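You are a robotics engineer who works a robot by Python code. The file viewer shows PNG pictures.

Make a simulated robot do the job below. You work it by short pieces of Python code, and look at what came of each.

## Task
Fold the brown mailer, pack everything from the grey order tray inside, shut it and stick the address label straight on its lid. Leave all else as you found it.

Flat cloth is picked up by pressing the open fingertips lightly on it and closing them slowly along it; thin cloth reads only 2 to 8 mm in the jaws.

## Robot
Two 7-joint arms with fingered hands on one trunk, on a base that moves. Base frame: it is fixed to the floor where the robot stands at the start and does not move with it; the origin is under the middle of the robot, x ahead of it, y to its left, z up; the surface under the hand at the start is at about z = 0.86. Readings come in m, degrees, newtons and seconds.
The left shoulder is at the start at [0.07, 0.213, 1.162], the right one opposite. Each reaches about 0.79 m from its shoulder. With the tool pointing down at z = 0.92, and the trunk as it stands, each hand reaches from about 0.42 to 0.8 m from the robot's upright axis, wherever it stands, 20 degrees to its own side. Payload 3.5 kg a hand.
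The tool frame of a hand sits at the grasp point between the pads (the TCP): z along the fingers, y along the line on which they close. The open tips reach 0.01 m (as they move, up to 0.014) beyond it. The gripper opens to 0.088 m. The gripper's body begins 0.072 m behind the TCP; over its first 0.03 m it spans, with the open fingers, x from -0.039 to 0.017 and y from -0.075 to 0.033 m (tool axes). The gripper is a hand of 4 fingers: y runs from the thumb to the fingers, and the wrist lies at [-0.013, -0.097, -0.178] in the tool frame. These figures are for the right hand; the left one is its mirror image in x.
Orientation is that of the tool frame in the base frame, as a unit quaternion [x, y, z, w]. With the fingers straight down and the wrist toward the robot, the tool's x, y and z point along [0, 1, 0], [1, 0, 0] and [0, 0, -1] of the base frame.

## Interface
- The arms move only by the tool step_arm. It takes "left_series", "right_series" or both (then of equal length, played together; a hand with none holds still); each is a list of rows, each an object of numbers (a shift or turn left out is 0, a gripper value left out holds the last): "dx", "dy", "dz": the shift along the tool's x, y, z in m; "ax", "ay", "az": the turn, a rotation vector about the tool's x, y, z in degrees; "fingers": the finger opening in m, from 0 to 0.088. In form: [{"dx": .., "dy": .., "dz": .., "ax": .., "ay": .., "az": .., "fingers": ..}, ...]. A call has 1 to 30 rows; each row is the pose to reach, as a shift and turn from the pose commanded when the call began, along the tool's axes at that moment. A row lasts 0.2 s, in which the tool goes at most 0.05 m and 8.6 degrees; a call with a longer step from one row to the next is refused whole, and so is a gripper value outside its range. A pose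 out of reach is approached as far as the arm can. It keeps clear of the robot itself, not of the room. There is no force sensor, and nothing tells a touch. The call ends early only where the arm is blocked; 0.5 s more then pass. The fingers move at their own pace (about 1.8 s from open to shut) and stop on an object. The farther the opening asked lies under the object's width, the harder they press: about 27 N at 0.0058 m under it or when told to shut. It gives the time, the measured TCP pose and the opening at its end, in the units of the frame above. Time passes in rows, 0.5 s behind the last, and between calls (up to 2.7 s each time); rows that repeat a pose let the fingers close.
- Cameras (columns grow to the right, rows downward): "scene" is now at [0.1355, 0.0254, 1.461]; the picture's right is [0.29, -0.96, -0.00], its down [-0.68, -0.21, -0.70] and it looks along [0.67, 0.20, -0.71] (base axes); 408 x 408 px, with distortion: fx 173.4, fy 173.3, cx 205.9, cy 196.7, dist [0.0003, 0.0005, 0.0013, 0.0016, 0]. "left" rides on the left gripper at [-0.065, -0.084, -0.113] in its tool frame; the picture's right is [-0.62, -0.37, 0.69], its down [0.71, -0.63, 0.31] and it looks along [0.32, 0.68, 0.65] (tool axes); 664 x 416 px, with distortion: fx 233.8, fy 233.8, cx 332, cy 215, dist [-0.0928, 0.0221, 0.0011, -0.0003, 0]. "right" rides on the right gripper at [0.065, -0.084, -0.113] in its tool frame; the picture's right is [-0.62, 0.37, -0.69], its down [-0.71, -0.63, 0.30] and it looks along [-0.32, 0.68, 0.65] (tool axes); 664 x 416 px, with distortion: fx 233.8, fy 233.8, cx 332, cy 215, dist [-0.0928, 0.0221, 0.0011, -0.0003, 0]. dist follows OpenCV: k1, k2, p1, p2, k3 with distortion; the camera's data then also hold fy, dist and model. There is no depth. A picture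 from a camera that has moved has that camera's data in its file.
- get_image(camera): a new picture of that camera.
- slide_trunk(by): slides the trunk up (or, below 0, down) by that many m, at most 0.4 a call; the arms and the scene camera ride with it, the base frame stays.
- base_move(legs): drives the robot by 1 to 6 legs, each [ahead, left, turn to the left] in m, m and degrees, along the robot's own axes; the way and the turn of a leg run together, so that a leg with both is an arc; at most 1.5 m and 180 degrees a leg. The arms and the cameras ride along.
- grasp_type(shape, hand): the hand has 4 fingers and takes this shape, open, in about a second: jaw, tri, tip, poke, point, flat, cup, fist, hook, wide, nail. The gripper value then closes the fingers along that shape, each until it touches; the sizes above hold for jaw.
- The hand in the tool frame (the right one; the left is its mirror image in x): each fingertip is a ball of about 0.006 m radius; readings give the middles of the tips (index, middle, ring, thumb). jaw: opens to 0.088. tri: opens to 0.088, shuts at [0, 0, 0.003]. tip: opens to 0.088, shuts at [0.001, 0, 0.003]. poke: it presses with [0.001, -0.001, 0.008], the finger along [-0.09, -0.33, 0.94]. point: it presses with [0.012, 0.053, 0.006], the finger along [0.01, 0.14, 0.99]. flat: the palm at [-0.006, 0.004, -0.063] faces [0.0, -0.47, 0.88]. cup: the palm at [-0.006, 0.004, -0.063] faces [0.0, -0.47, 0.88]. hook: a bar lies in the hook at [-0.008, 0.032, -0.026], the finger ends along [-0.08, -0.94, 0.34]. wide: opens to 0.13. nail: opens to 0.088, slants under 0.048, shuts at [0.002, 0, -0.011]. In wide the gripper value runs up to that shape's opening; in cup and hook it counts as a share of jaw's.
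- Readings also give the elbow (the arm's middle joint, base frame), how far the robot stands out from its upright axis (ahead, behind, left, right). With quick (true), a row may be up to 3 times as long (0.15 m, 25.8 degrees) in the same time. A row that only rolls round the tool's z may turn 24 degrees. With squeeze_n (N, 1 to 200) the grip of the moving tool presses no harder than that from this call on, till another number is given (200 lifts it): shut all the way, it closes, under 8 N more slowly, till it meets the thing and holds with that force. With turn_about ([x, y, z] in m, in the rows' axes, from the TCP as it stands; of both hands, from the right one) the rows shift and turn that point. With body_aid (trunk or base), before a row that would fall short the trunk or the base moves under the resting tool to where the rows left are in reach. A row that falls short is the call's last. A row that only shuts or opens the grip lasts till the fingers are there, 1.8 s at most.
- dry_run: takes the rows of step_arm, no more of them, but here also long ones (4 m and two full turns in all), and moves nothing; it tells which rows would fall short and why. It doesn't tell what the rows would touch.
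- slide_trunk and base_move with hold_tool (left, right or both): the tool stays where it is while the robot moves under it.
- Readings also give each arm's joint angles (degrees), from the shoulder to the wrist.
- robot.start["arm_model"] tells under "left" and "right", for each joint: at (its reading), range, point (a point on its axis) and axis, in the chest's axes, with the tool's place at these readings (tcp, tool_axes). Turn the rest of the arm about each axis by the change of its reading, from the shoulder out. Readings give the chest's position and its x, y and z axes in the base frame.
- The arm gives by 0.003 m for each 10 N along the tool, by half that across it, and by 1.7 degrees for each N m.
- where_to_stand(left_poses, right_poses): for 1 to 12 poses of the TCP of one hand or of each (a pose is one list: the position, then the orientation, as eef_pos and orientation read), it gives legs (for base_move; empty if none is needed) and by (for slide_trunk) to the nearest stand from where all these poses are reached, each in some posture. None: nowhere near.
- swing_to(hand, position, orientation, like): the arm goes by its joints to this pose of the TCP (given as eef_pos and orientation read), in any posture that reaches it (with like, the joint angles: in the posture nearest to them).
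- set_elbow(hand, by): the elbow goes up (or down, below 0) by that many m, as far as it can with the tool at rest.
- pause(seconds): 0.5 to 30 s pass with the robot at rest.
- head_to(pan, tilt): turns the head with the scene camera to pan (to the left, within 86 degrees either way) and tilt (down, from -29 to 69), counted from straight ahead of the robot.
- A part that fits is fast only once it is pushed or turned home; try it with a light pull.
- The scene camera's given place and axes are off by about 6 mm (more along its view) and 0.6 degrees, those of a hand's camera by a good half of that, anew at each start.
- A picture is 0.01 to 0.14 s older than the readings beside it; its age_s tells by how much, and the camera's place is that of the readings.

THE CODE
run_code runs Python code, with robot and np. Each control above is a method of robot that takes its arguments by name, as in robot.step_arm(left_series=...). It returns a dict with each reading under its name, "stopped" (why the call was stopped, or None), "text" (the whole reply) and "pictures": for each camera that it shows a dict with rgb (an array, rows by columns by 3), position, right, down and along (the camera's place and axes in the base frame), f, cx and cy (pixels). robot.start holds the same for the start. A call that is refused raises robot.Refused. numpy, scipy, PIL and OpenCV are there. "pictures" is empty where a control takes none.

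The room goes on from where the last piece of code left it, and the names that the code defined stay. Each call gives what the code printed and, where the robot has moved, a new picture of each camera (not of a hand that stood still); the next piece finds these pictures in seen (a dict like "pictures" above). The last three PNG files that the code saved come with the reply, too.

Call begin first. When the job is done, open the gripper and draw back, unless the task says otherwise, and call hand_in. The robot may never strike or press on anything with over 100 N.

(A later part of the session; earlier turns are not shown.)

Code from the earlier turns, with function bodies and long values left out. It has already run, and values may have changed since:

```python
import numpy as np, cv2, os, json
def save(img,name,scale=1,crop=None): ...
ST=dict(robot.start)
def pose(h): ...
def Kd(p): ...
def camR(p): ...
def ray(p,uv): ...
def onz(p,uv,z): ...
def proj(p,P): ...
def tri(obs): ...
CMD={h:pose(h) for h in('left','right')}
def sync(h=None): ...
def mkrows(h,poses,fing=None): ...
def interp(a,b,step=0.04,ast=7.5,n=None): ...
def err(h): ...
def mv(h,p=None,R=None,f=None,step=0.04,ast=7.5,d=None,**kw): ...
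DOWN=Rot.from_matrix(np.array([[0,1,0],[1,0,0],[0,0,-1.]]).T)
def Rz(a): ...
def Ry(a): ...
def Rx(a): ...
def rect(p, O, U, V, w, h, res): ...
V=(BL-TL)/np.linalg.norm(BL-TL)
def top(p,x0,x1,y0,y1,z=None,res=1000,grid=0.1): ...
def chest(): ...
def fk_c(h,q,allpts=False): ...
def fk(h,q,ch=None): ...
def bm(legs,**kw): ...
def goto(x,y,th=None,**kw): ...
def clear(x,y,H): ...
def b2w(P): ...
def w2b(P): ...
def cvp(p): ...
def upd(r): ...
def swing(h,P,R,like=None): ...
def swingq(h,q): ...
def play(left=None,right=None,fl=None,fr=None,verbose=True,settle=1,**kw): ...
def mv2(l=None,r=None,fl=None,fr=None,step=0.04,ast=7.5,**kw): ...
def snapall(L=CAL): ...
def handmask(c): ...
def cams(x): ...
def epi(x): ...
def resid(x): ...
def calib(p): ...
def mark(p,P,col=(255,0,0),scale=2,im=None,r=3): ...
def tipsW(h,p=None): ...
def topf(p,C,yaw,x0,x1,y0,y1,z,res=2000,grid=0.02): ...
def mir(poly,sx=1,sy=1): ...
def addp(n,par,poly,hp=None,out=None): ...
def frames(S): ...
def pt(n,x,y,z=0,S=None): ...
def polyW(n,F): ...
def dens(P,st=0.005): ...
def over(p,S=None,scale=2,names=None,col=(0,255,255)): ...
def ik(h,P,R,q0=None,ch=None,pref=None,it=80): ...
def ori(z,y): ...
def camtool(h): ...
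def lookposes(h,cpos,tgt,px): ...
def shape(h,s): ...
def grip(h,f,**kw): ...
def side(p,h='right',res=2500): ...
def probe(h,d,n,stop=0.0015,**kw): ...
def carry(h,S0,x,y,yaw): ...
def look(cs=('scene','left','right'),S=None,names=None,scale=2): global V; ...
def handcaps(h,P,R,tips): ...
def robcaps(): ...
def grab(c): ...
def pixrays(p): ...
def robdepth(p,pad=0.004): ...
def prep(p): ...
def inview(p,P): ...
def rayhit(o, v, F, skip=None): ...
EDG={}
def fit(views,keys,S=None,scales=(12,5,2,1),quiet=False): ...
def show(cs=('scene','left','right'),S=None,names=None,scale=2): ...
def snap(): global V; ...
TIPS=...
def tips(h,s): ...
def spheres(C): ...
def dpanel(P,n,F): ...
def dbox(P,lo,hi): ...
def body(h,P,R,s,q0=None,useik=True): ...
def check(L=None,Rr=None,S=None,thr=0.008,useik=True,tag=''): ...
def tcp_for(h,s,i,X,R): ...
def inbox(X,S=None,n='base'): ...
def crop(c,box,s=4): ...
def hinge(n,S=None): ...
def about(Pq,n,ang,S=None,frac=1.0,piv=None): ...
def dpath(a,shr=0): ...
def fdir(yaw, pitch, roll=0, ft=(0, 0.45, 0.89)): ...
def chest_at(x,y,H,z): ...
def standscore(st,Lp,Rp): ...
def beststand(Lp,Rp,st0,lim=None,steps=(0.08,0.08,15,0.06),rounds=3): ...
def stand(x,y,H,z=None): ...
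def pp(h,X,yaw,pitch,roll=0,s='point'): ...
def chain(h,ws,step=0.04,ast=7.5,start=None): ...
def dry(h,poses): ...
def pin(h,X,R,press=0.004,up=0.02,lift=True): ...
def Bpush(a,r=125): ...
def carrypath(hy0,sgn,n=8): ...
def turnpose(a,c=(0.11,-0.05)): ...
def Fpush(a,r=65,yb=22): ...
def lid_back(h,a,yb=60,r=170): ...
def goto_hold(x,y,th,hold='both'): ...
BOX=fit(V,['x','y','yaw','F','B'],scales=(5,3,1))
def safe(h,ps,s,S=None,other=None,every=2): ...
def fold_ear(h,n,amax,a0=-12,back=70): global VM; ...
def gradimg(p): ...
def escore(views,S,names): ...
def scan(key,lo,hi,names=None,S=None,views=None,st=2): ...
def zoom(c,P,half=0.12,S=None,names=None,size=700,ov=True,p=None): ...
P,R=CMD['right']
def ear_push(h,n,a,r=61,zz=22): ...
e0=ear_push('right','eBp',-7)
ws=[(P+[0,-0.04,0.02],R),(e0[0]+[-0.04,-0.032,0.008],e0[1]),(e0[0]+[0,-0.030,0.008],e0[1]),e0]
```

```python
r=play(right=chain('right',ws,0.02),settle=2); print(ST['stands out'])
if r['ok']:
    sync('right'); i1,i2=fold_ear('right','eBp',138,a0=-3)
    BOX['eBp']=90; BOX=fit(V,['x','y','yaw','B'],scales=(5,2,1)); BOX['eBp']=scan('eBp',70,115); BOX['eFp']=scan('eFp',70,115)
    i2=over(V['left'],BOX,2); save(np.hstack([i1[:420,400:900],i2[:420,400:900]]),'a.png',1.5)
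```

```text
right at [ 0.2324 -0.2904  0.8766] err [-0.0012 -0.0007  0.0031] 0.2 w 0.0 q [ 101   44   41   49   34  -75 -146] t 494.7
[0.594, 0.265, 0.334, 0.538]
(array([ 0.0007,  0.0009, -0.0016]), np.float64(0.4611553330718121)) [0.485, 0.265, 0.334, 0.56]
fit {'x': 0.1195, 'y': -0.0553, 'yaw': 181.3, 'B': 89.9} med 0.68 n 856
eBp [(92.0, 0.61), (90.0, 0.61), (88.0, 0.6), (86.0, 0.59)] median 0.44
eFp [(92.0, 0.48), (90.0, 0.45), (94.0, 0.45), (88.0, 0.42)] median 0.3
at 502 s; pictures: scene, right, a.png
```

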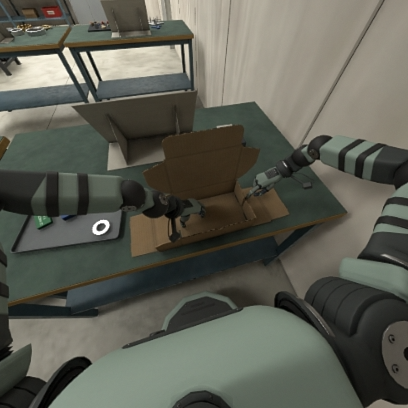

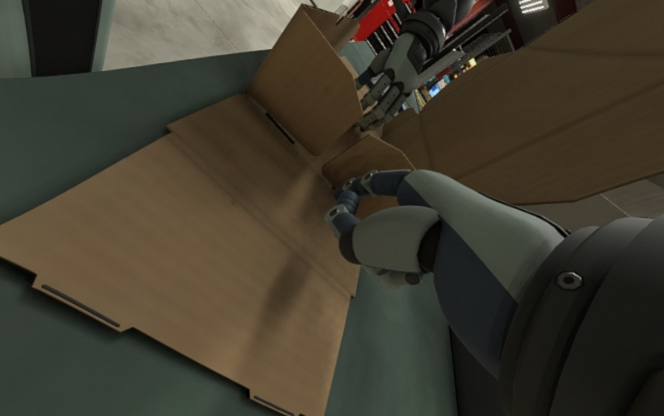

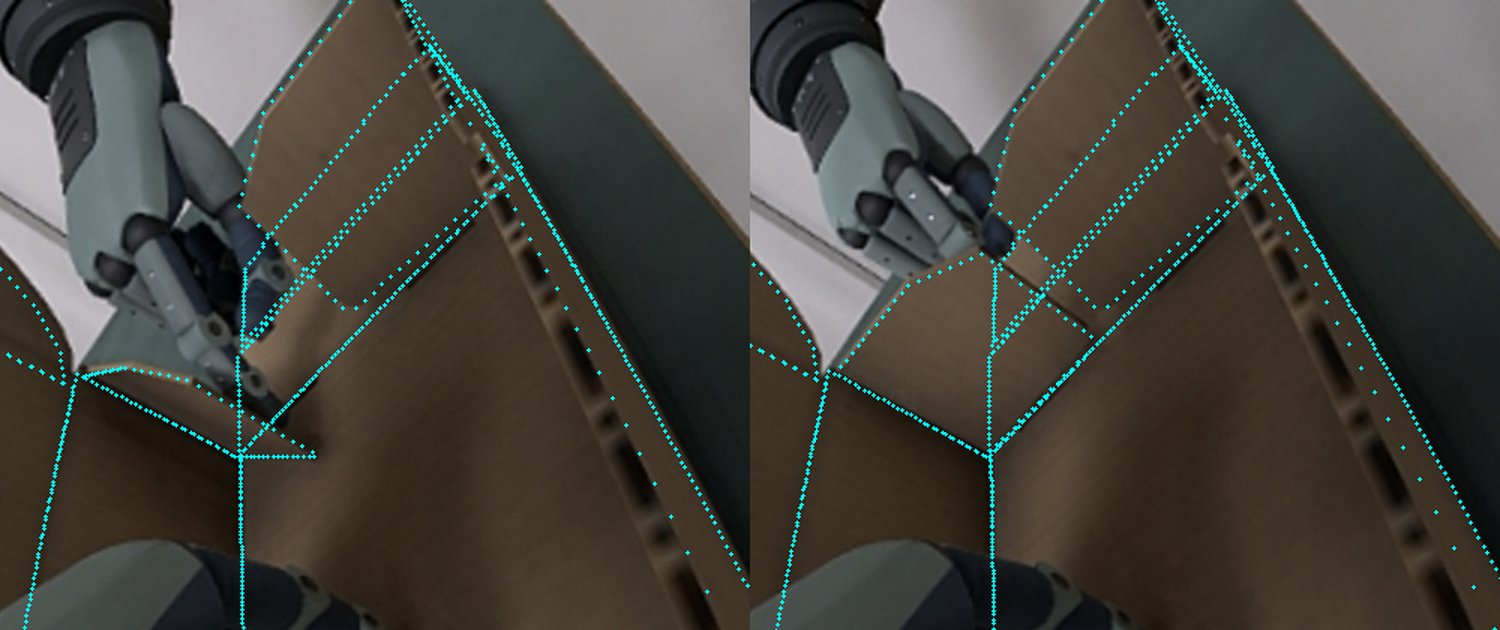

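```python
BOX.update(F=85,eBp=90,eFp=92)
mv2((CMD['left'][0]+[0,0,0.11],None),(CMD['right'][0]+[-0.03,-0.01,0.10],None),step=0.025); sync()
shape('right','jaw'); shape('left','point')
Rp=Rz(BOX['yaw']-180+60)*Ry(1)*DOWN
e0=ear_push('left','eFm',-18)
ws=[(e0[0]+[0.03,0,0.10],e0[1]),(e0[0]+[0,0,0.06],e0[1]),e0]
print(dry('left',ws+[ear_push('left','eFm',a) for a in range(0,141,20)]))
safe('left',chain('left',ws),'point')
check((*ear_push('left','eFm',138),'point'),(pt('base',5,45,8.5),Rp,0.06))
check((*ear_push('left','eBm',138),'point'),(pt('base',5,45,8.5),Rp,0.06))
```

```text
left at [0.116  0.0129 0.9778] err [0.002  0.0008 0.0003] 0.1 w 0.0581 q [124  18  64 115  31  -4 -57] t 504.3
right at [ 0.128  -0.2667  0.9729] err [ 0.0012 -0.0004 -0.0026] 0.4 w 0.0807 q [ 133   68   43   91   59  -56 -145] t 504.3
left hand would fall short: row 1, 2, 3, 4, 5 (row 1: joint 4 at its end (1 is at the shoulder); short by 0.068 m and 6.0 degrees; another posture of the arm reaches the last pose; with body_aid the robot looks for a place from which the rows are in reach)
[0.0955 0.0444 0.9765] L 
[0.0547 0.1074 0.974 ] L 
[0.0138 0.1705 0.9715] L 
[-0.0162  0.1705  0.9315] L 
[-0.0162  0.1705  0.8715] L 
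[-0.0162  0.1705  0.8715] L 
 L q[108, 31, 51, 110, 13, -20, -104]  m34  | R q[112, 59, 51, 123, 31, 0, -92]  m21 i2-base:-2 m2-base:-2 r2-base:1 t2-base:-1 i2-table:0 m2-table:0 r2-table:3 t2-table:2 | hh i2-i1:85
 L q[107, 35, 52, 118, 14, 10, -80]  m26  | R q[112, 59, 51, 123, 31, 0, -92]  m21 i2-base:-2 m2-base:-2 r2-base:1 t2-base:-1 i2-table:0 m2-table:0 r2-table:3 t2-table:2 | hh i2-i1:77
at 507 s; pictures: scene, right, left
```

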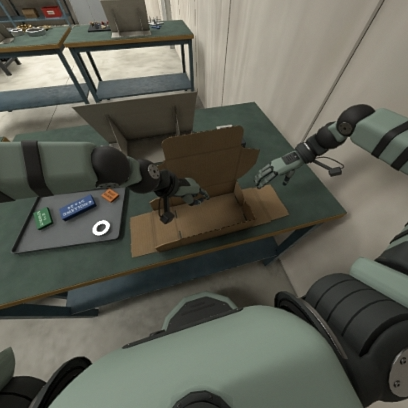

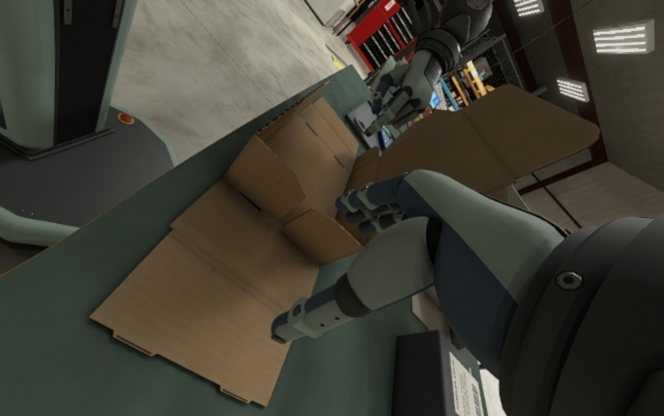

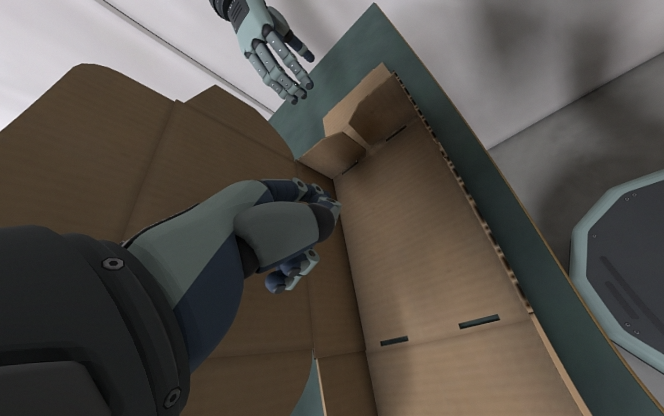

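```python
goto_hold(-0.35,0.05,0)
def ear_push(h,n,a,r=61,zz=22):
    s=1 if n[-1]=='p' else -1; fx=1 if n[1]=='F' else -1; S=dict(BOX,**{n:a})
    X=pt(n,fx*(79.5+zz),s*(122.5+r),-9.5,S)
    yaw=np.interp(a,[-15,10,90,140],[80,72,85,100]) if fx>0 else np.interp(a,[-10,10,60,140],[88,95,92,65])
    R=fdir(BOX['yaw']-180+s*yaw,-55); return tcp_for(h,'point',0,X,R),R
e0=ear_push('left','eFm',-12)
ws=[(e0[0]+[0.07,0.04,0.09],e0[1]),(e0[0]+[0.02,0.05,0.03],e0[1]),(e0[0]+[0,0.035,0.01],e0[1]),e0]
print(dry('left',ws+[ear_push('left','eFm',a) for a in range(0,141,20)]))
safe('left',chain('left',ws,0.02),'point',every=3)
```

```text
base [np.float64(-0.3473), np.float64(0.0498), -0.2] None [] [0.535, 0.265, 0.353, 0.528] 509.0
every row is in reach
[0.1128 0.0319 0.9762] L 
[0.1037 0.0877 0.9719] L 
[0.0945 0.1435 0.9677] L 
[0.0853 0.1993 0.9634] L 
[0.0573 0.2229 0.932 ] L 
[0.0223 0.2204 0.892 ] L 
[0.0123 0.1779 0.872 ] L 
[0.0123 0.1779 0.872 ] L
at 509 s; pictures: scene, left
```

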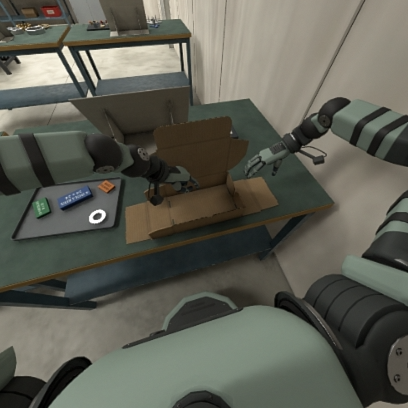

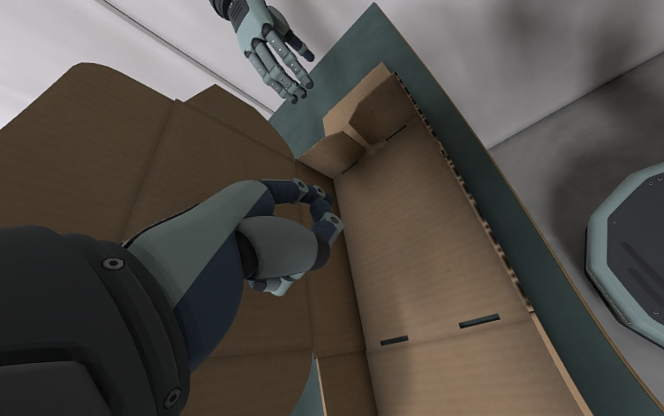

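```python
play(left=chain('left',ws[:1],0.03))
mv('right',pt('base',5,45,115),Rp,f=0.06,verbose=False); sync('right')
pin('right',pt('base',5,45),Rp,0.004,lift=False)
snap(); BOX=fit(V,['x','y','yaw','B'],scales=(4,2,1))
r=play(left=chain('left',ws[1:],0.02),settle=2); sync('left')
i1,i2=fold_ear('left','eFm',138,a0=-6)
BOX['eFm']=90; BOX=fit(V,['x','y','yaw','B'],scales=(4,2,1)); BOX['F']=scan('F',74,96,['F','eFp'],st=1); BOX['eFm']=scan('eFm',70,115)
i2=over(V['right'],BOX,2); save(np.hstack([i1[:420,400:900],i2[:420,400:900]]),'a.png',1.5)
```

```text
left at [0.0824 0.2184 0.9618] err [ 0.0001  0.0005 -0.0002] 0.2 w 0.0806 q [ 130   61   44  118   28  -27 -101] t 511.0
right at [ 0.1135 -0.1004  0.8724] err [-0.002   0.      0.0049] 0.7 w 0.0594 q [108  53  56 114  31  -4 -91] t 515.5
fit {'x': 0.1203, 'y': -0.057, 'yaw': 181.2, 'B': 89.7} med 0.44 n 965
left at [0.0142 0.1775 0.8725] err [ 0.0019 -0.0004  0.0005] 0.1 w 0.0806 q [ 116   61   41  130   18   -6 -106] t 518.7
(array([-0.0025, -0.0003,  0.0008]), np.float64(0.44577116470695655)) [0.525, 0.265, 0.416, 0.509]
fit {'x': 0.1201, 'y': -0.0582, 'yaw': 181.3, 'B': 90.1} med 0.72 n 924
F [(86.0, 0.71), (87.0, 0.65), (84.0, 0.64), (85.0, 0.63)] median 0.52
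eFm [(88.0, 0.58), (86.0, 0.55), (94.0, 0.55), (92.0, 0.53)] median 0.37
at 526 s; pictures: scene, right, left, a.png
```

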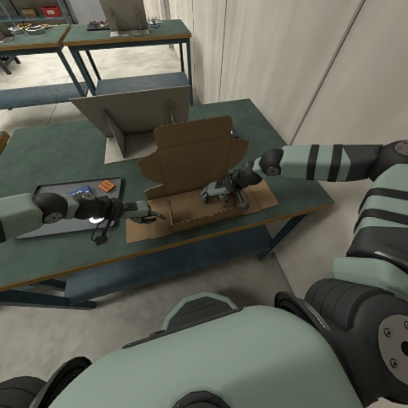

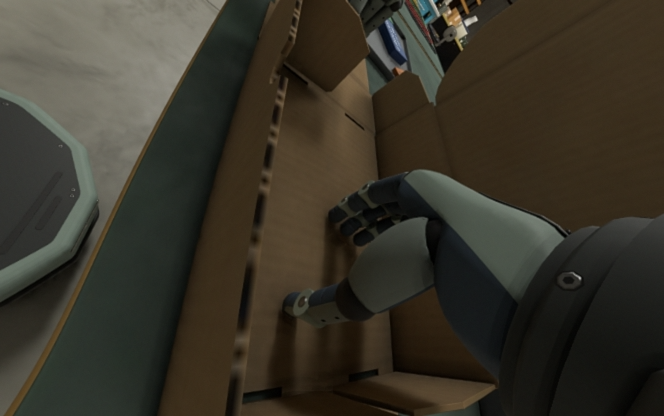

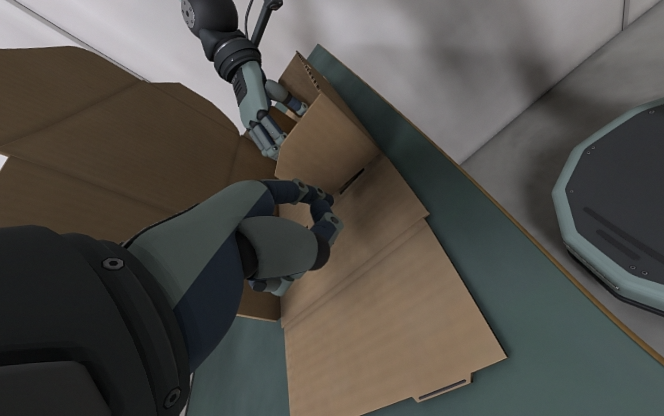

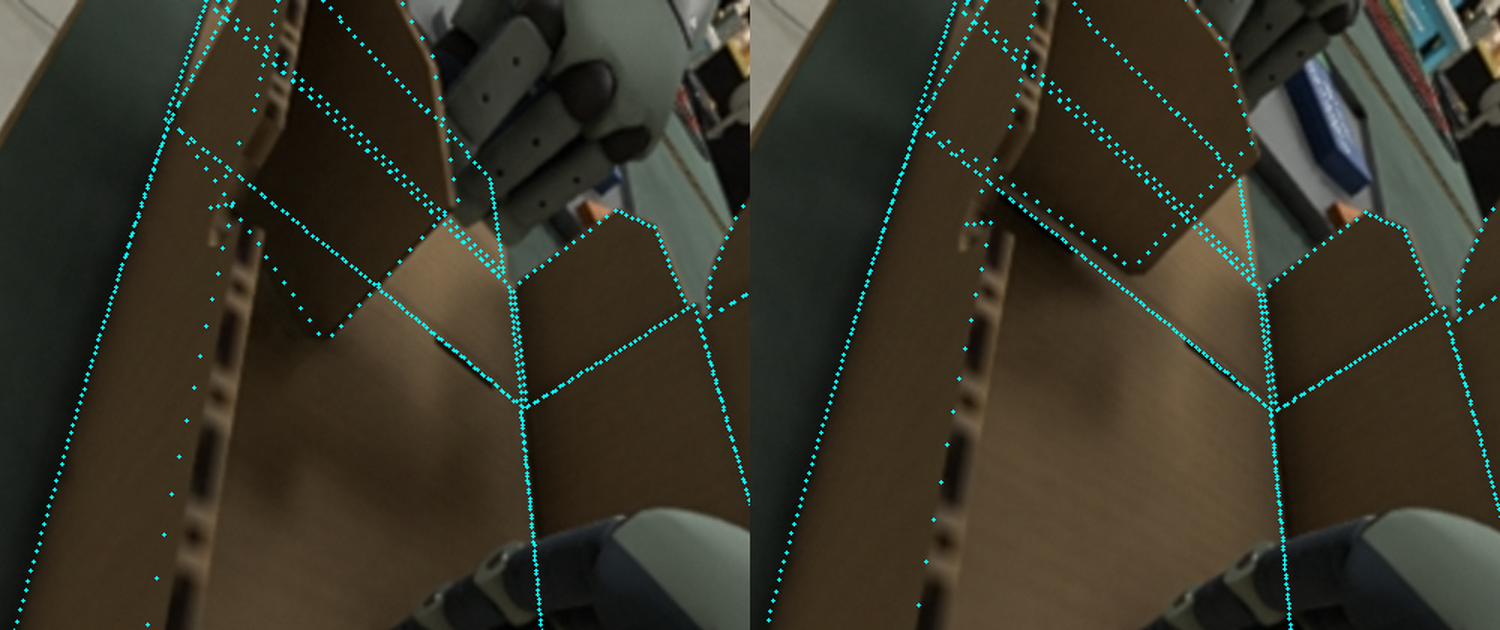

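```python
BOX.update(F=87,eFm=91)
e0=ear_push('left','eBm',-7); P,R=CMD['left']
ws=[(P+[0,0.04,0.02],R),(e0[0]+[-0.04,0.032,0.008],e0[1]),(e0[0]+[0,0.030,0.008],e0[1]),e0]
d=dry('left',ws+[ear_push('left','eBm',a) for a in range(0,141,20)]); print(d)
safe('left',chain('left',ws,0.02),'point',every=3)
if d.startswith('every'):
    r=play(left=chain('left',ws,0.02),settle=2); sync('left')
    i1,i2=fold_ear('left','eBm',139,a0=-3)
    BOX['eBm']=90; BOX=fit(V,['x','y','yaw','B'],scales=(4,2,1)); BOX['eBm']=scan('eBm',70,115)
    i2=over(V['right'],BOX,2); save(np.hstack([i1[:420,400:900],i2[:420,400:900]]),'a.png',1.5)
```

```text
every row is in reach
[0.0964 0.1577 0.8855] L 
[0.1136 0.19   0.8955] L 
[0.1651 0.2068 0.8854] L 
[0.209  0.2111 0.882 ] L 
[0.2223 0.1804 0.874 ] L 
[0.2223 0.1804 0.874 ] L 
left at [0.2193 0.1808 0.8739] err [-0.003   0.0004 -0.0001] 0.3 w 0.0806 q [ 102   31   47   70   11  -47 -107] t 529.8
(array([0.001 , 0.0001, 0.0014]), np.float64(0.644923788353616)) [0.528, 0.265, 0.434, 0.51]
fit {'x': 0.1201, 'y': -0.0573, 'yaw': 181.4, 'B': 91.6} med 0.53 n 809
eBm [(92.0, 0.74), (94.0, 0.73), (90.0, 0.69), (96.0, 0.65)] median 0.49
at 537 s; pictures: scene, left, a.png
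```

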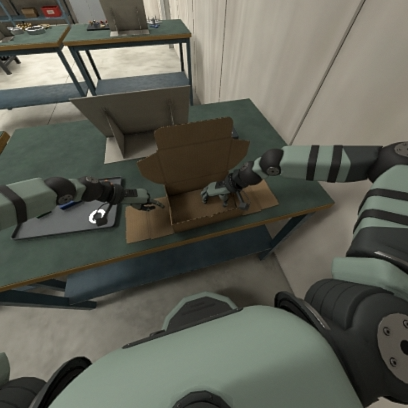

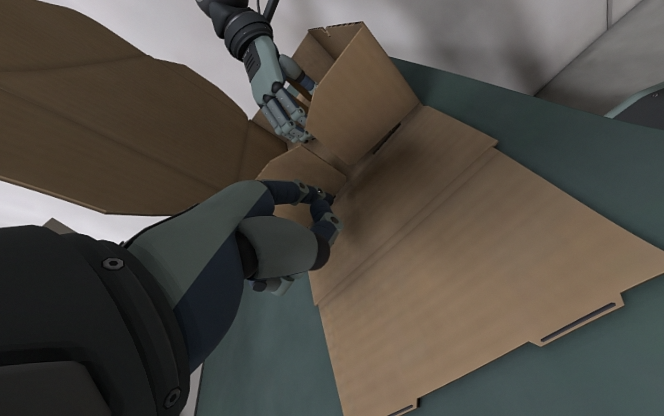

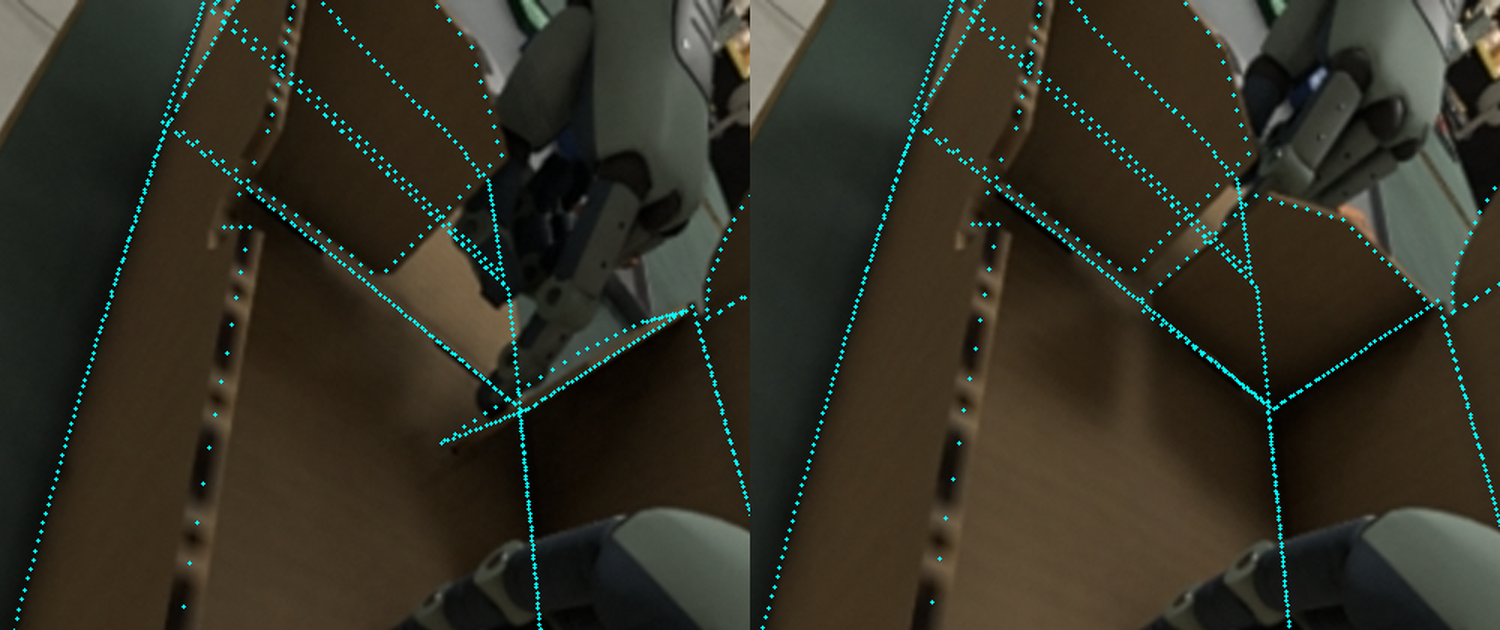

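```python
BOX.update(eBm=92)
P,R=CMD['left']; l0=lid_back('left',97,-70)
ws=[(P+[-0.04,0.02,0.03],R),(P+[-0.07,0.0,0.13],R),(l0[0]+[-0.02,0,0],l0[1]),l0]
d=dry('left',ws+[lid_back('left',66,-70)]); print(d)
safe('left',chain('left',ws,0.03),'point',other=(*CMD['right'],0.06),every=4)
if d.startswith('every'):
    play(left=chain('left',ws,0.03)+[lid_back('left',a,-70) for a in list(range(93,64,-4))+list(range(68,102,4))])
    snap(); BOX=fit(V,['x','y','yaw','B'],scales=(4,2,1))
```

```text
every row is in reach
[0.1263 0.1528 0.8889] L  | R i2-base:-5 m2-base:-5 r2-base:-2 t2-base:-3 i2-table:-2 m2-table:-2 r2-table:1 t2-table:-1 | hh i2-i1:142
[0.0838 0.1478 0.9789] L  | R i2-base:-5 m2-base:-5 r2-base:-2 t2-base:-3 i2-table:-2 m2-table:-2 r2-table:1 t2-table:-1 | hh i2-pi:165
[0.086  0.1121 1.0033] L  | R i2-base:-5 m2-base:-5 r2-base:-2 t2-base:-3 i2-table:-2 m2-table:-2 r2-table:1 t2-table:-1 | hh i2-pi:142
[0.0989 0.0713 1.0025] L  | R i2-base:-5 m2-base:-5 r2-base:-2 t2-base:-3 i2-table:-2 m2-table:-2 r2-table:1 t2-table:-1 | hh i2-pi:121
[0.1286 0.0407 1.002 ] L  | R i2-base:-5 m2-base:-5 r2-base:-2 t2-base:-3 i2-table:-2 m2-table:-2 r2-table:1 t2-table:-1 | hh i2-pi:121
[0.1286 0.0407 1.002 ] L  | R i2-base:-5 m2-base:-5 r2-base:-2 t2-base:-3 i2-table:-2 m2-table:-2 r2-table:1 t2-table:-1 | hh i2-pi:121
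left at [0.1228 0.0396 1.0011] err [ 0.0029 -0.0009  0.0008] 0.3 w 0.0002 q [129   7  60 131  62  50  17] t 545.1
fit {'x': 0.1206, 'y': -0.0557, 'yaw': 181.1, 'B': 79.0} med 0.49 n 670
at 545 s; pictures: scene, left
```

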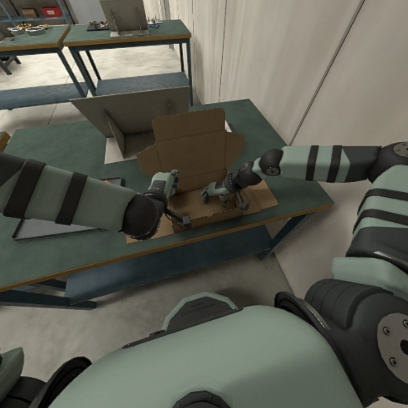

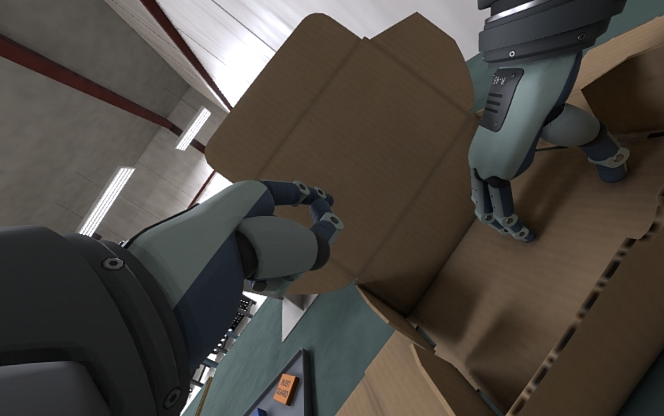

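```python
S=fit(V,['B','L','Dm','Dp'],scales=(3,1)); scan('B',70,96,['eBm','eBp'],S,st=1); show(('right','left'),S)
```

```text
fit {'B': 80.5, 'L': -3.5, 'Dm': 3.1, 'Dp': 0.7} med 0.44 n 672
B [(82.0, 0.72), (80.0, 0.7), (81.0, 0.69), (83.0, 0.68)] median 0.59
at 545 s; pictures: a.png, b.png
```

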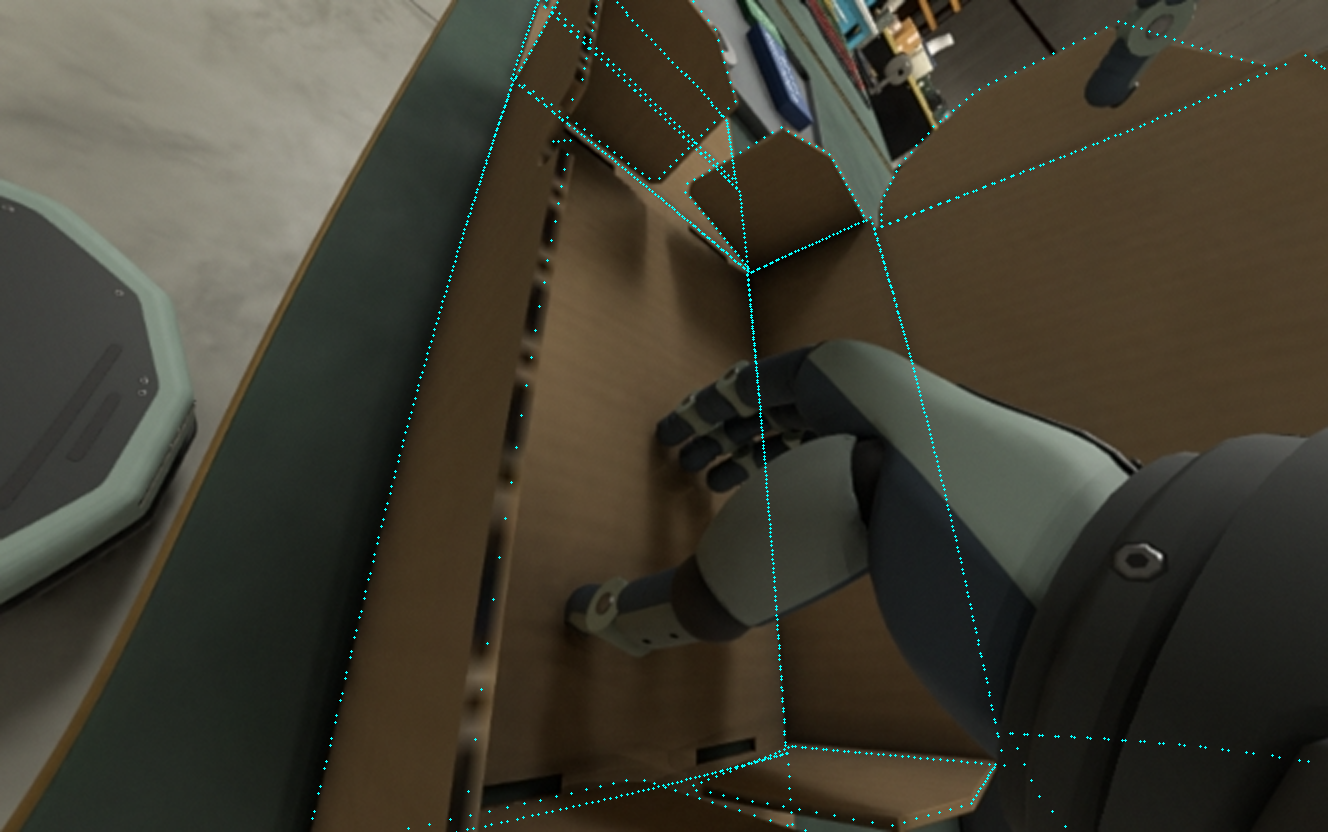

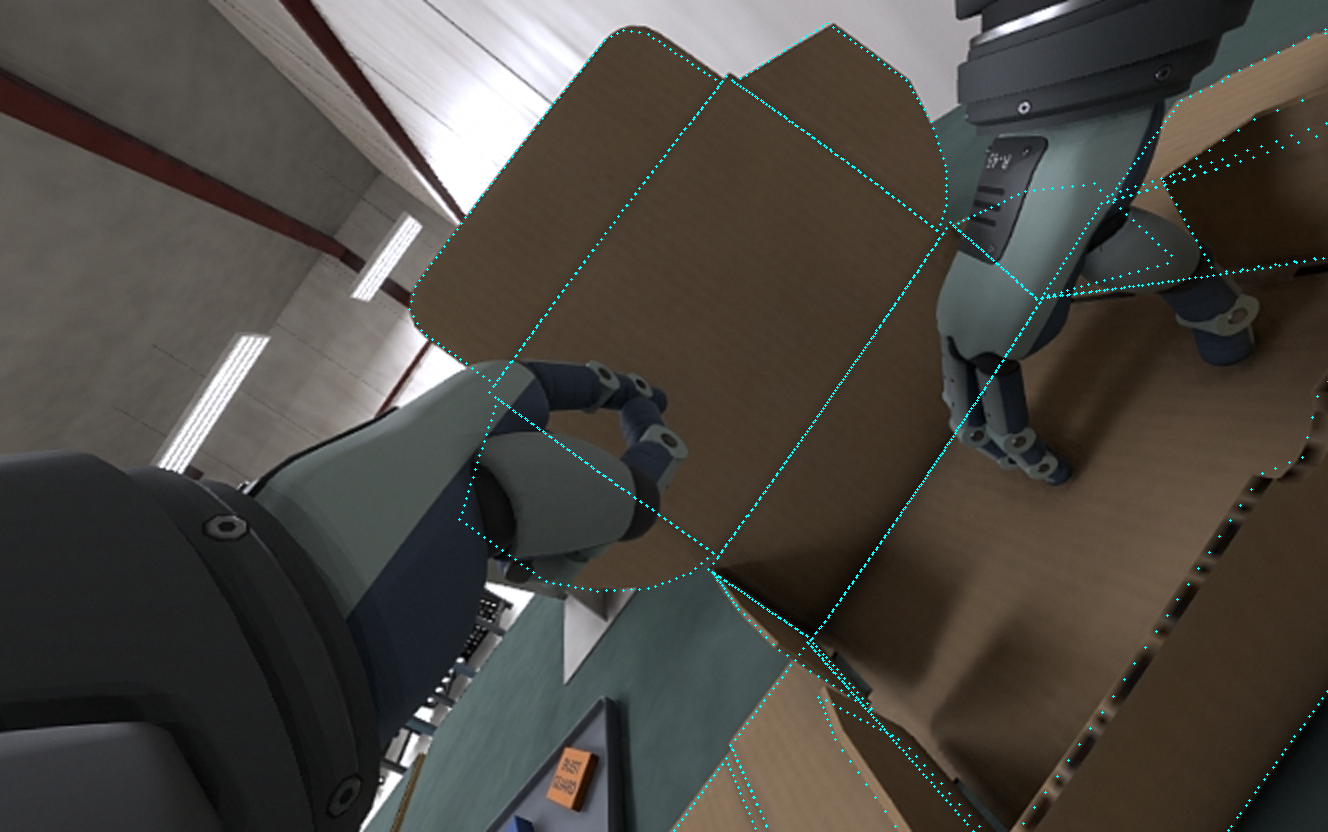

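```python
BOX.update(B=81,L=-3,Dm=1,Dp=0)
R=fdir(BOX['yaw']-180-65,-55)
def eartop(B,dz=0): return tcp_for('left','point',0,pt('eBm',-149.5,-165,0,dict(BOX,B=B))+[0,0,0.0065+dz],R),R
ws=[(eartop(81,0.05)[0]+[-0.02,0.0,0],R),eartop(81,0.012)]
safe('left',chain('left',ws,0.03)+[eartop(81)],'point',other=(*CMD['right'],0.06),every=3)
play(left=chain('left',ws,0.03),settle=2); sync('left')
play(left=[eartop(b) for b in (81,84,87,89,90.5,90.5)]+[eartop(85),eartop(85,0.02),eartop(85,0.04)])
snap(); BOX['B']=87; BOX=fit(V,['x','y','yaw','B','L'],scales=(4,2,1)); scan('B',70,96,['eBm','eBp'],st=1); scan('eBm',70,115)
```

```text
[0.1219 0.0518 0.998 ] L  | R i2-base:-5 m2-base:-5 r2-base:-2 t2-base:-3 i2-table:-2 m2-table:-2 r2-table:1 t2-table:-1 | hh i2-pi:118
[0.1277 0.086  0.9911] L  | R i2-base:-5 m2-base:-5 r2-base:-2 t2-base:-3 i2-table:-2 m2-table:-2 r2-table:1 t2-table:-1 | hh i2-pi:124
[0.1336 0.1202 0.9843] L  | R i2-base:-5 m2-base:-5 r2-base:-2 t2-base:-3 i2-table:-2 m2-table:-2 r2-table:1 t2-table:-1 | hh i2-i1:139
[0.1536 0.1202 0.9343] L i2-eBm:-0 | R i2-base:-5 m2-base:-5 r2-base:-2 t2-base:-3 i2-table:-2 m2-table:-2 r2-table:1 t2-table:-1 | hh i2-i1:121
[0.1536 0.1202 0.9343] L i2-eBm:-0 | R i2-base:-5 m2-base:-5 r2-base:-2 t2-base:-3 i2-table:-2 m2-table:-2 r2-table:1 t2-table:-1 | hh i2-i1:121
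left at [0.1548 0.1194 0.9464] err [ 0.0011 -0.0008  0.0001] 0.2 w 0.0002 q [118  40  51 108  18  -9 -80] t 547.5
left at [0.1485 0.1211 0.9714] err [ 0.0001  0.001  -0.0005] 0.2 w 0.0805 q [123  41  51 110  20 -11 -77] t 549.8
fit {'x': 0.1212, 'y': -0.056, 'yaw': 181.3, 'B': 90.4, 'L': -3.0} med 0.54 n 866
B [(92.0, 0.75), (91.0, 0.75), (88.0, 0.73), (89.0, 0.73)] median 0.59
eBm [(92.0, 0.79), (94.0, 0.78), (90.0, 0.76), (88.0, 0.64)] median 0.52
at 550 s; pictures: scene, left
```

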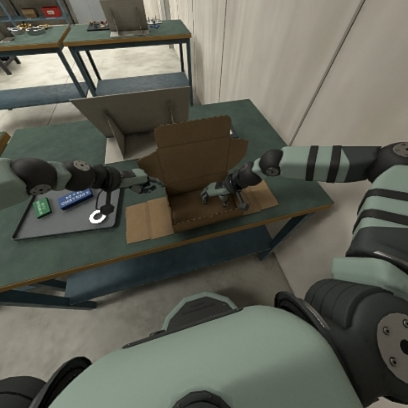

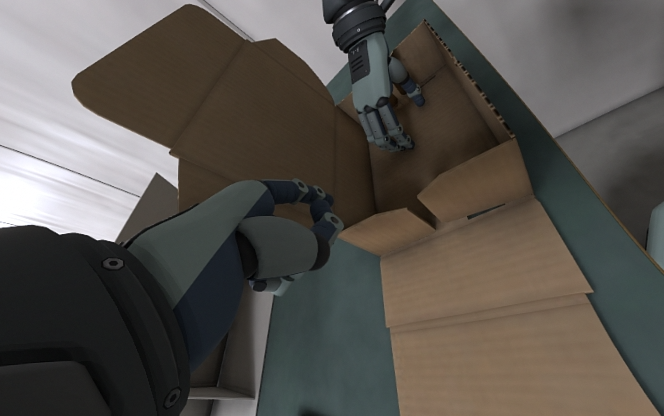

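```python
def sgn(h): return 1 if h=='right' else -1
def sfx(h): return 'p' if h=='right' else 'm'
def wing_lift(h,a,B=None):
    B=B or BOX; s=sgn(h); k=sfx(h); S=dict(B,**{'S'+k:a})
    yaw=np.interp(a,[0,60,90],[50,75,85]); pitch=np.interp(a,[0,45,90],[32,20,8])
    R=Rz(B['yaw']-180+s*yaw)*Ry(-pitch)*DOWN
    X=pt('I'+k,np.interp(a,[5,50],[64,50]),s*271,-9,S); return tcp_for(h,'nail',3,X,R),R
def roll_pose(h,Sa,th,B=None,r=46,ut=-9.5,xb=4):
    B=B or BOX; s=sgn(h); k=sfx(h); S=dict(B,**{'S'+k:Sa,'R'+k:th/2,'I'+k:th/2})
    Xf=pt('I'+k,xb,s*(208+r),-8,S); f=inbox(Xf,B); u=125.5-s*f[1]
    phi=np.interp(th,[0,90,120,150,180],[26,26,10,-2,-3])+np.interp(Sa,[45,90],[18,0])
    w=((u-ut) if th>=90 else (4.6+r-ut))/np.cos(np.radians(min(phi,26)))/1000-0.012
    R=Rz(B['yaw']-180+s*90)*Ry(-phi)*DOWN
    return Xf-R.apply([0,w/2+0.006,0.003]),R,w,S
B2=dict(BOX,x=0.05); TIPS['nail']=[[0,0.030,-0.011],[-0.008,-0.003,-0.04],[-0.021,-0.0055,-0.047],[0.001,-0.029,-0.011]]
HR=(pt('base',0,45,8.5,B2),Rz(B2['yaw']-180+60)*Ry(1)*DOWN,0.06)
for a in(-3,0,20,45,70,90): check((*wing_lift('left',a,B2),'nail'),None,dict(B2,Sm=max(0,a)),useik=False,tag=a)
for Sa,th in((46,0),(70,0),(90,0),(90,45),(90,90),(90,120),(90,150),(90,170),(90,180)):
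    P,R,w,S=roll_pose('left',Sa,th,B2); check((P,R,w),HR if th==90 else None,S,useik=False,tag=f'{Sa} {th} w{w:.3f}')
print(beststand([wing_lift('left',a,B2) for a in(-3,45,90)]+[roll_pose('left',a,b,B2)[:2] for a,b in((46,0),(90,90),(90,180))],[HR[:2]],(-0.45,0.05,0,1.15),lim=lambda t:t[1]>-0.03))
```

```text
-3 L i2-Im:8 t2-Im:-1
0 L t2-Im:-7
20 L t2-Im:-4
45 L t2-Im:-1
70 L t2-Im:-2
90 L t2-Im:-1
46 0 w0.055 L i1-Im:2 i2-Im:-7 m1-Im:2 m2-Im:-7 r1-Im:5 r2-Im:-7
70 0 w0.055 L i1-Im:4 i2-Im:-2 m1-Im:4 m2-Im:-2 r1-Im:6 r2-Im:-3
90 0 w0.055 L i2-Im:-2 m2-Im:-1 r2-Im:-0
90 45 w0.055 L i2-Im:-1 m2-Im:-1 r2-Im:1
90 90 w0.055 L t2-eFm:4 t2-eBm:8 t2-Sm:-1 i2-Im:-2 m2-Im:-2 r2-Im:1 | R i2-base:-2 m2-base:-2 r2-base:1 t2-base:-1 i2-table:0 m2-table:0 r2-table:3 t2-table:2 | hh m2-i1:76
90 120 w0.048 L t2-eFm:4 t2-eBm:7 t2-Sm:-1 i2-Im:-1 m2-Im:-1 r2-Im:1
90 150 w0.034 L t2-eFm:4 t2-eBm:7 t2-Sm:-1 i2-Im:-2 m2-Im:-2 r2-Im:0
90 170 w0.020 L t2-eFm:3 t2-eBm:7 t2-Sm:-1 i2-Im:-2 m2-Im:-2 r2-Im:-1
90 180 w0.012 L i2-eFm:3 m2-eFm:8 t2-eFm:3 m2-eBm:2 r2-eBm:3 t2-eBm:7 i2-Sm:8 m2-Sm:8 r2-Sm:8 t2-Sm:-1 i2-Im:-1 m2-Im:-1 r2-Im:-1 t2-Im:8
(array([-0.59 ,  0.07 , -7.5  ,  1.045]), np.float64(25.990679227577495))
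at 550 s; pictures: none, as the robot has not moved
```

```python
mv2((CMD['left'][0]+[-0.04,0.08,0.0],None),(CMD['right'][0]+[0,0,0.02],None),step=0.02,verbose=False); sync()
goto_hold(-0.47,0.06,0)
Rd=Rz(BOX['yaw']-180)*DOWN
mv('right',pt('base',0,0,22),Rd,f=0.088,step=0.015,settle=2); sync('right')
mv('right',pt('base',12,0,14),Rd,step=0.01,settle=1,verbose=False)
print(dry('right',[(pt('base',90,0,14),Rd)]))
mv('right',pt('base',90,0,14),Rd,step=0.006,settle=1)
mv('right',d=[0.012,0,0.005],verbose=False)
snap(); BOX=fit(V,['x','y','yaw','B'],dict(BOX,x=0.053),scales=(8,4,2,1)); BOX['F']=scan('F',74,96,['F','eFp','eFm'],st=1); show(('scene','left'))
```

```text
base [np.float64(-0.4701), np.float64(0.0588), -0.1] None [] [0.639, 0.265, 0.459, 0.448] 554.4
right at [ 0.1205 -0.0561  0.884 ] err [-0.0007 -0.0001  0.0005] 0.5 w 0.0826 q [102  26  67  91  55  24 -29] t 556.6
every row is in reach
right at [ 0.0327 -0.058   0.8742] err [ 0.0016  0.0001 -0.0013] 0.4 w 0.0817 q [102  31  67 114  64  33 -12] t 560.2
fit {'x': 0.0517, 'y': -0.0577, 'yaw': 181.7, 'B': 89.4} med 0.38 n 789
F [(86.0, 0.7), (87.0, 0.66), (88.0, 0.66), (85.0, 0.64)] median 0.5
at 561 s; pictures: scene, right, left, a.png, b.png
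```

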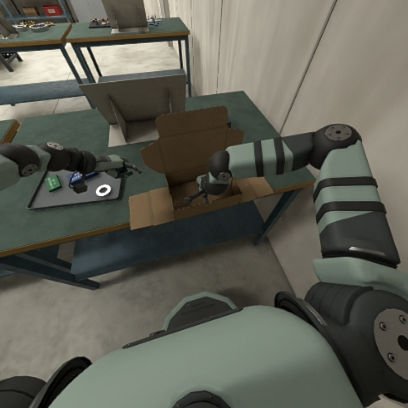

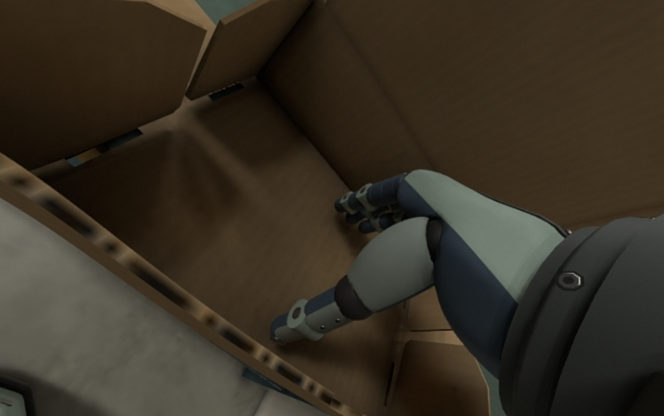

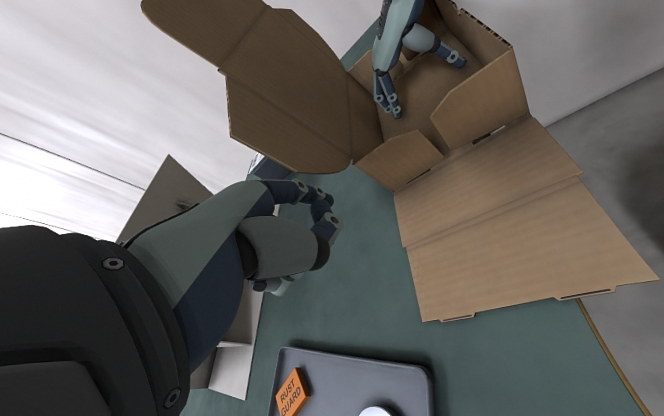

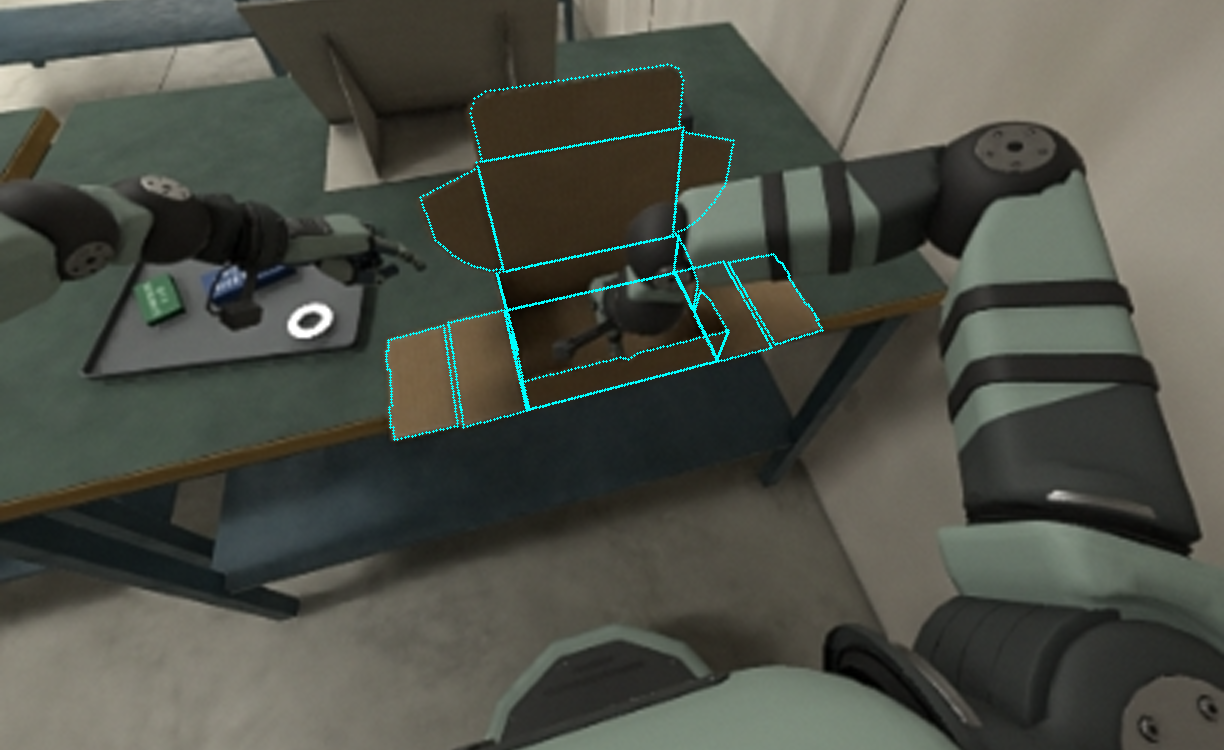

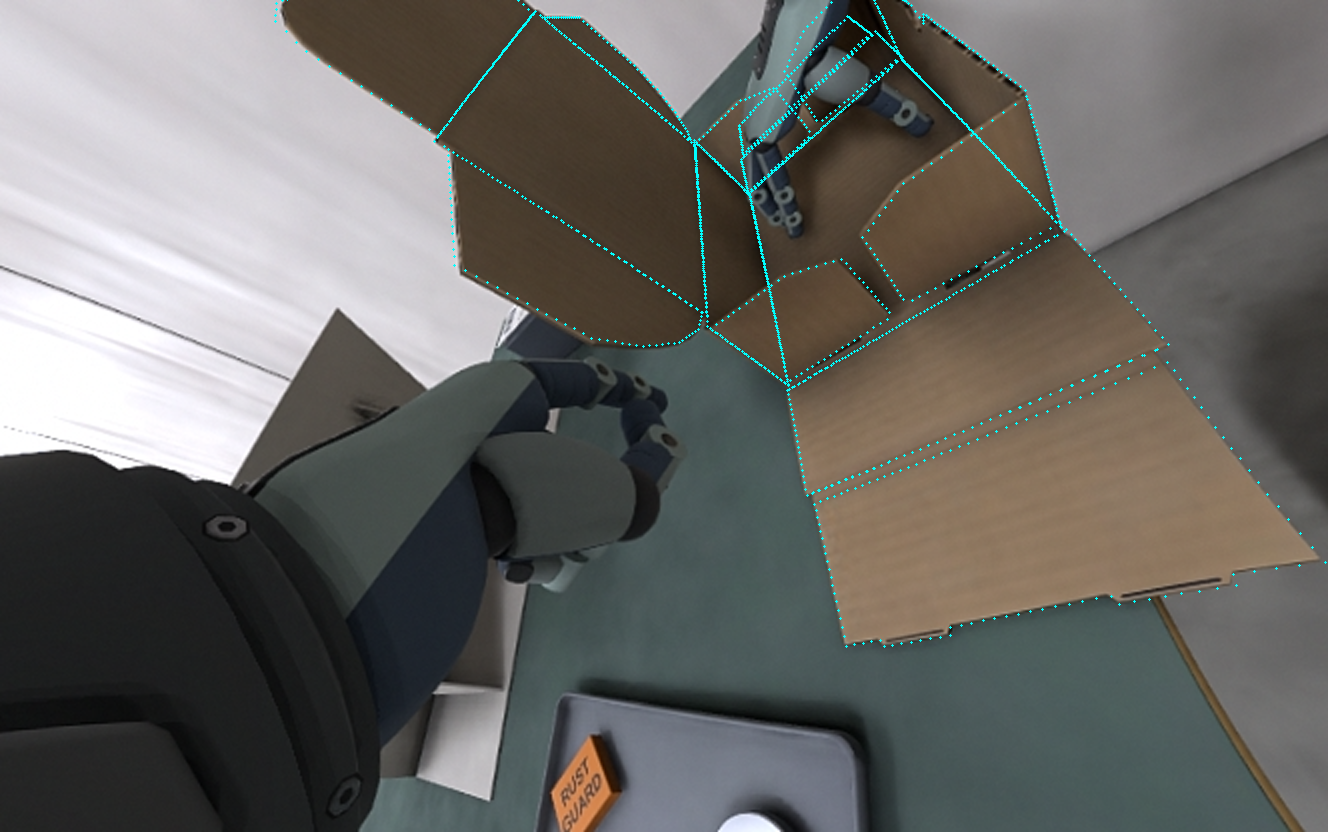

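```python
BOX['F']=87
Rp=Rz(BOX['yaw']-180+55)*Ry(1)*DOWN
mv('right',pt('base',-8,32,30),Rp,f=0.06,step=0.015,verbose=False); sync()
mv('left',[0.03,0.24,0.98],Rz(-55)*Ry(-20)*DOWN,verbose=False); sync()
goto_hold(-0.54,0.06,-3)
upd(robot.slide_trunk(by=-0.04,hold_tool='both')); sync(); print(ST['chest position'])
shape('left','nail'); grip('left',0.047,verbose=False); print(ST['left_fingertips'])
snap(); BOX=fit(V,['x','y','yaw','B'],scales=(4,2,1))
pin('right',pt('base',-8,32),Rp,0.005,lift=False)
P0,R0=wing_lift('left',-3.5); bk=R0.apply([0,1,0])*[1,1,0]; bk/=np.linalg.norm(bk)
ws=[(P0-0.04*bk+[0,0,0.04],R0),(P0-0.04*bk,R0),(P0,R0)]
print(dry('left',ws+[wing_lift('left',a) for a in range(0,91,10)]))
safe('left',chain('left',ws,0.02),'nail')
```

```text
base [np.float64(-0.5379), np.float64(0.0595), -2.8] None [] [0.665, 0.265, 0.53, 0.408] 567.5
[-0.5376  0.0606  1.1116]
[[0.0002, 0.0294, -0.0098], [0.008, -0.0027, -0.0396], [0.0212, -0.0063, -0.0475], [0.0002, -0.0301, -0.0105]]
fit {'x': 0.0524, 'y': -0.0583, 'yaw': 181.9, 'B': 89.3} med 0.46 n 1042
right at [ 0.0623 -0.0892  0.8723] err [0.0009 0.0008 0.0058] 1.1 w 0.0569 q [103  29  62  72  33 -24 -93] t 574.4
every row is in reach
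[0.0202 0.2355 0.9656] L 
[0.0016 0.2282 0.9352] L 
[-0.0171  0.221   0.9049] L 
[-0.0264  0.2174  0.8697] L 
[-0.013   0.2025  0.8497] L 
[0.0003 0.1876 0.8497] L t2-Im:0
at 574 s; pictures: scene, right, left
```

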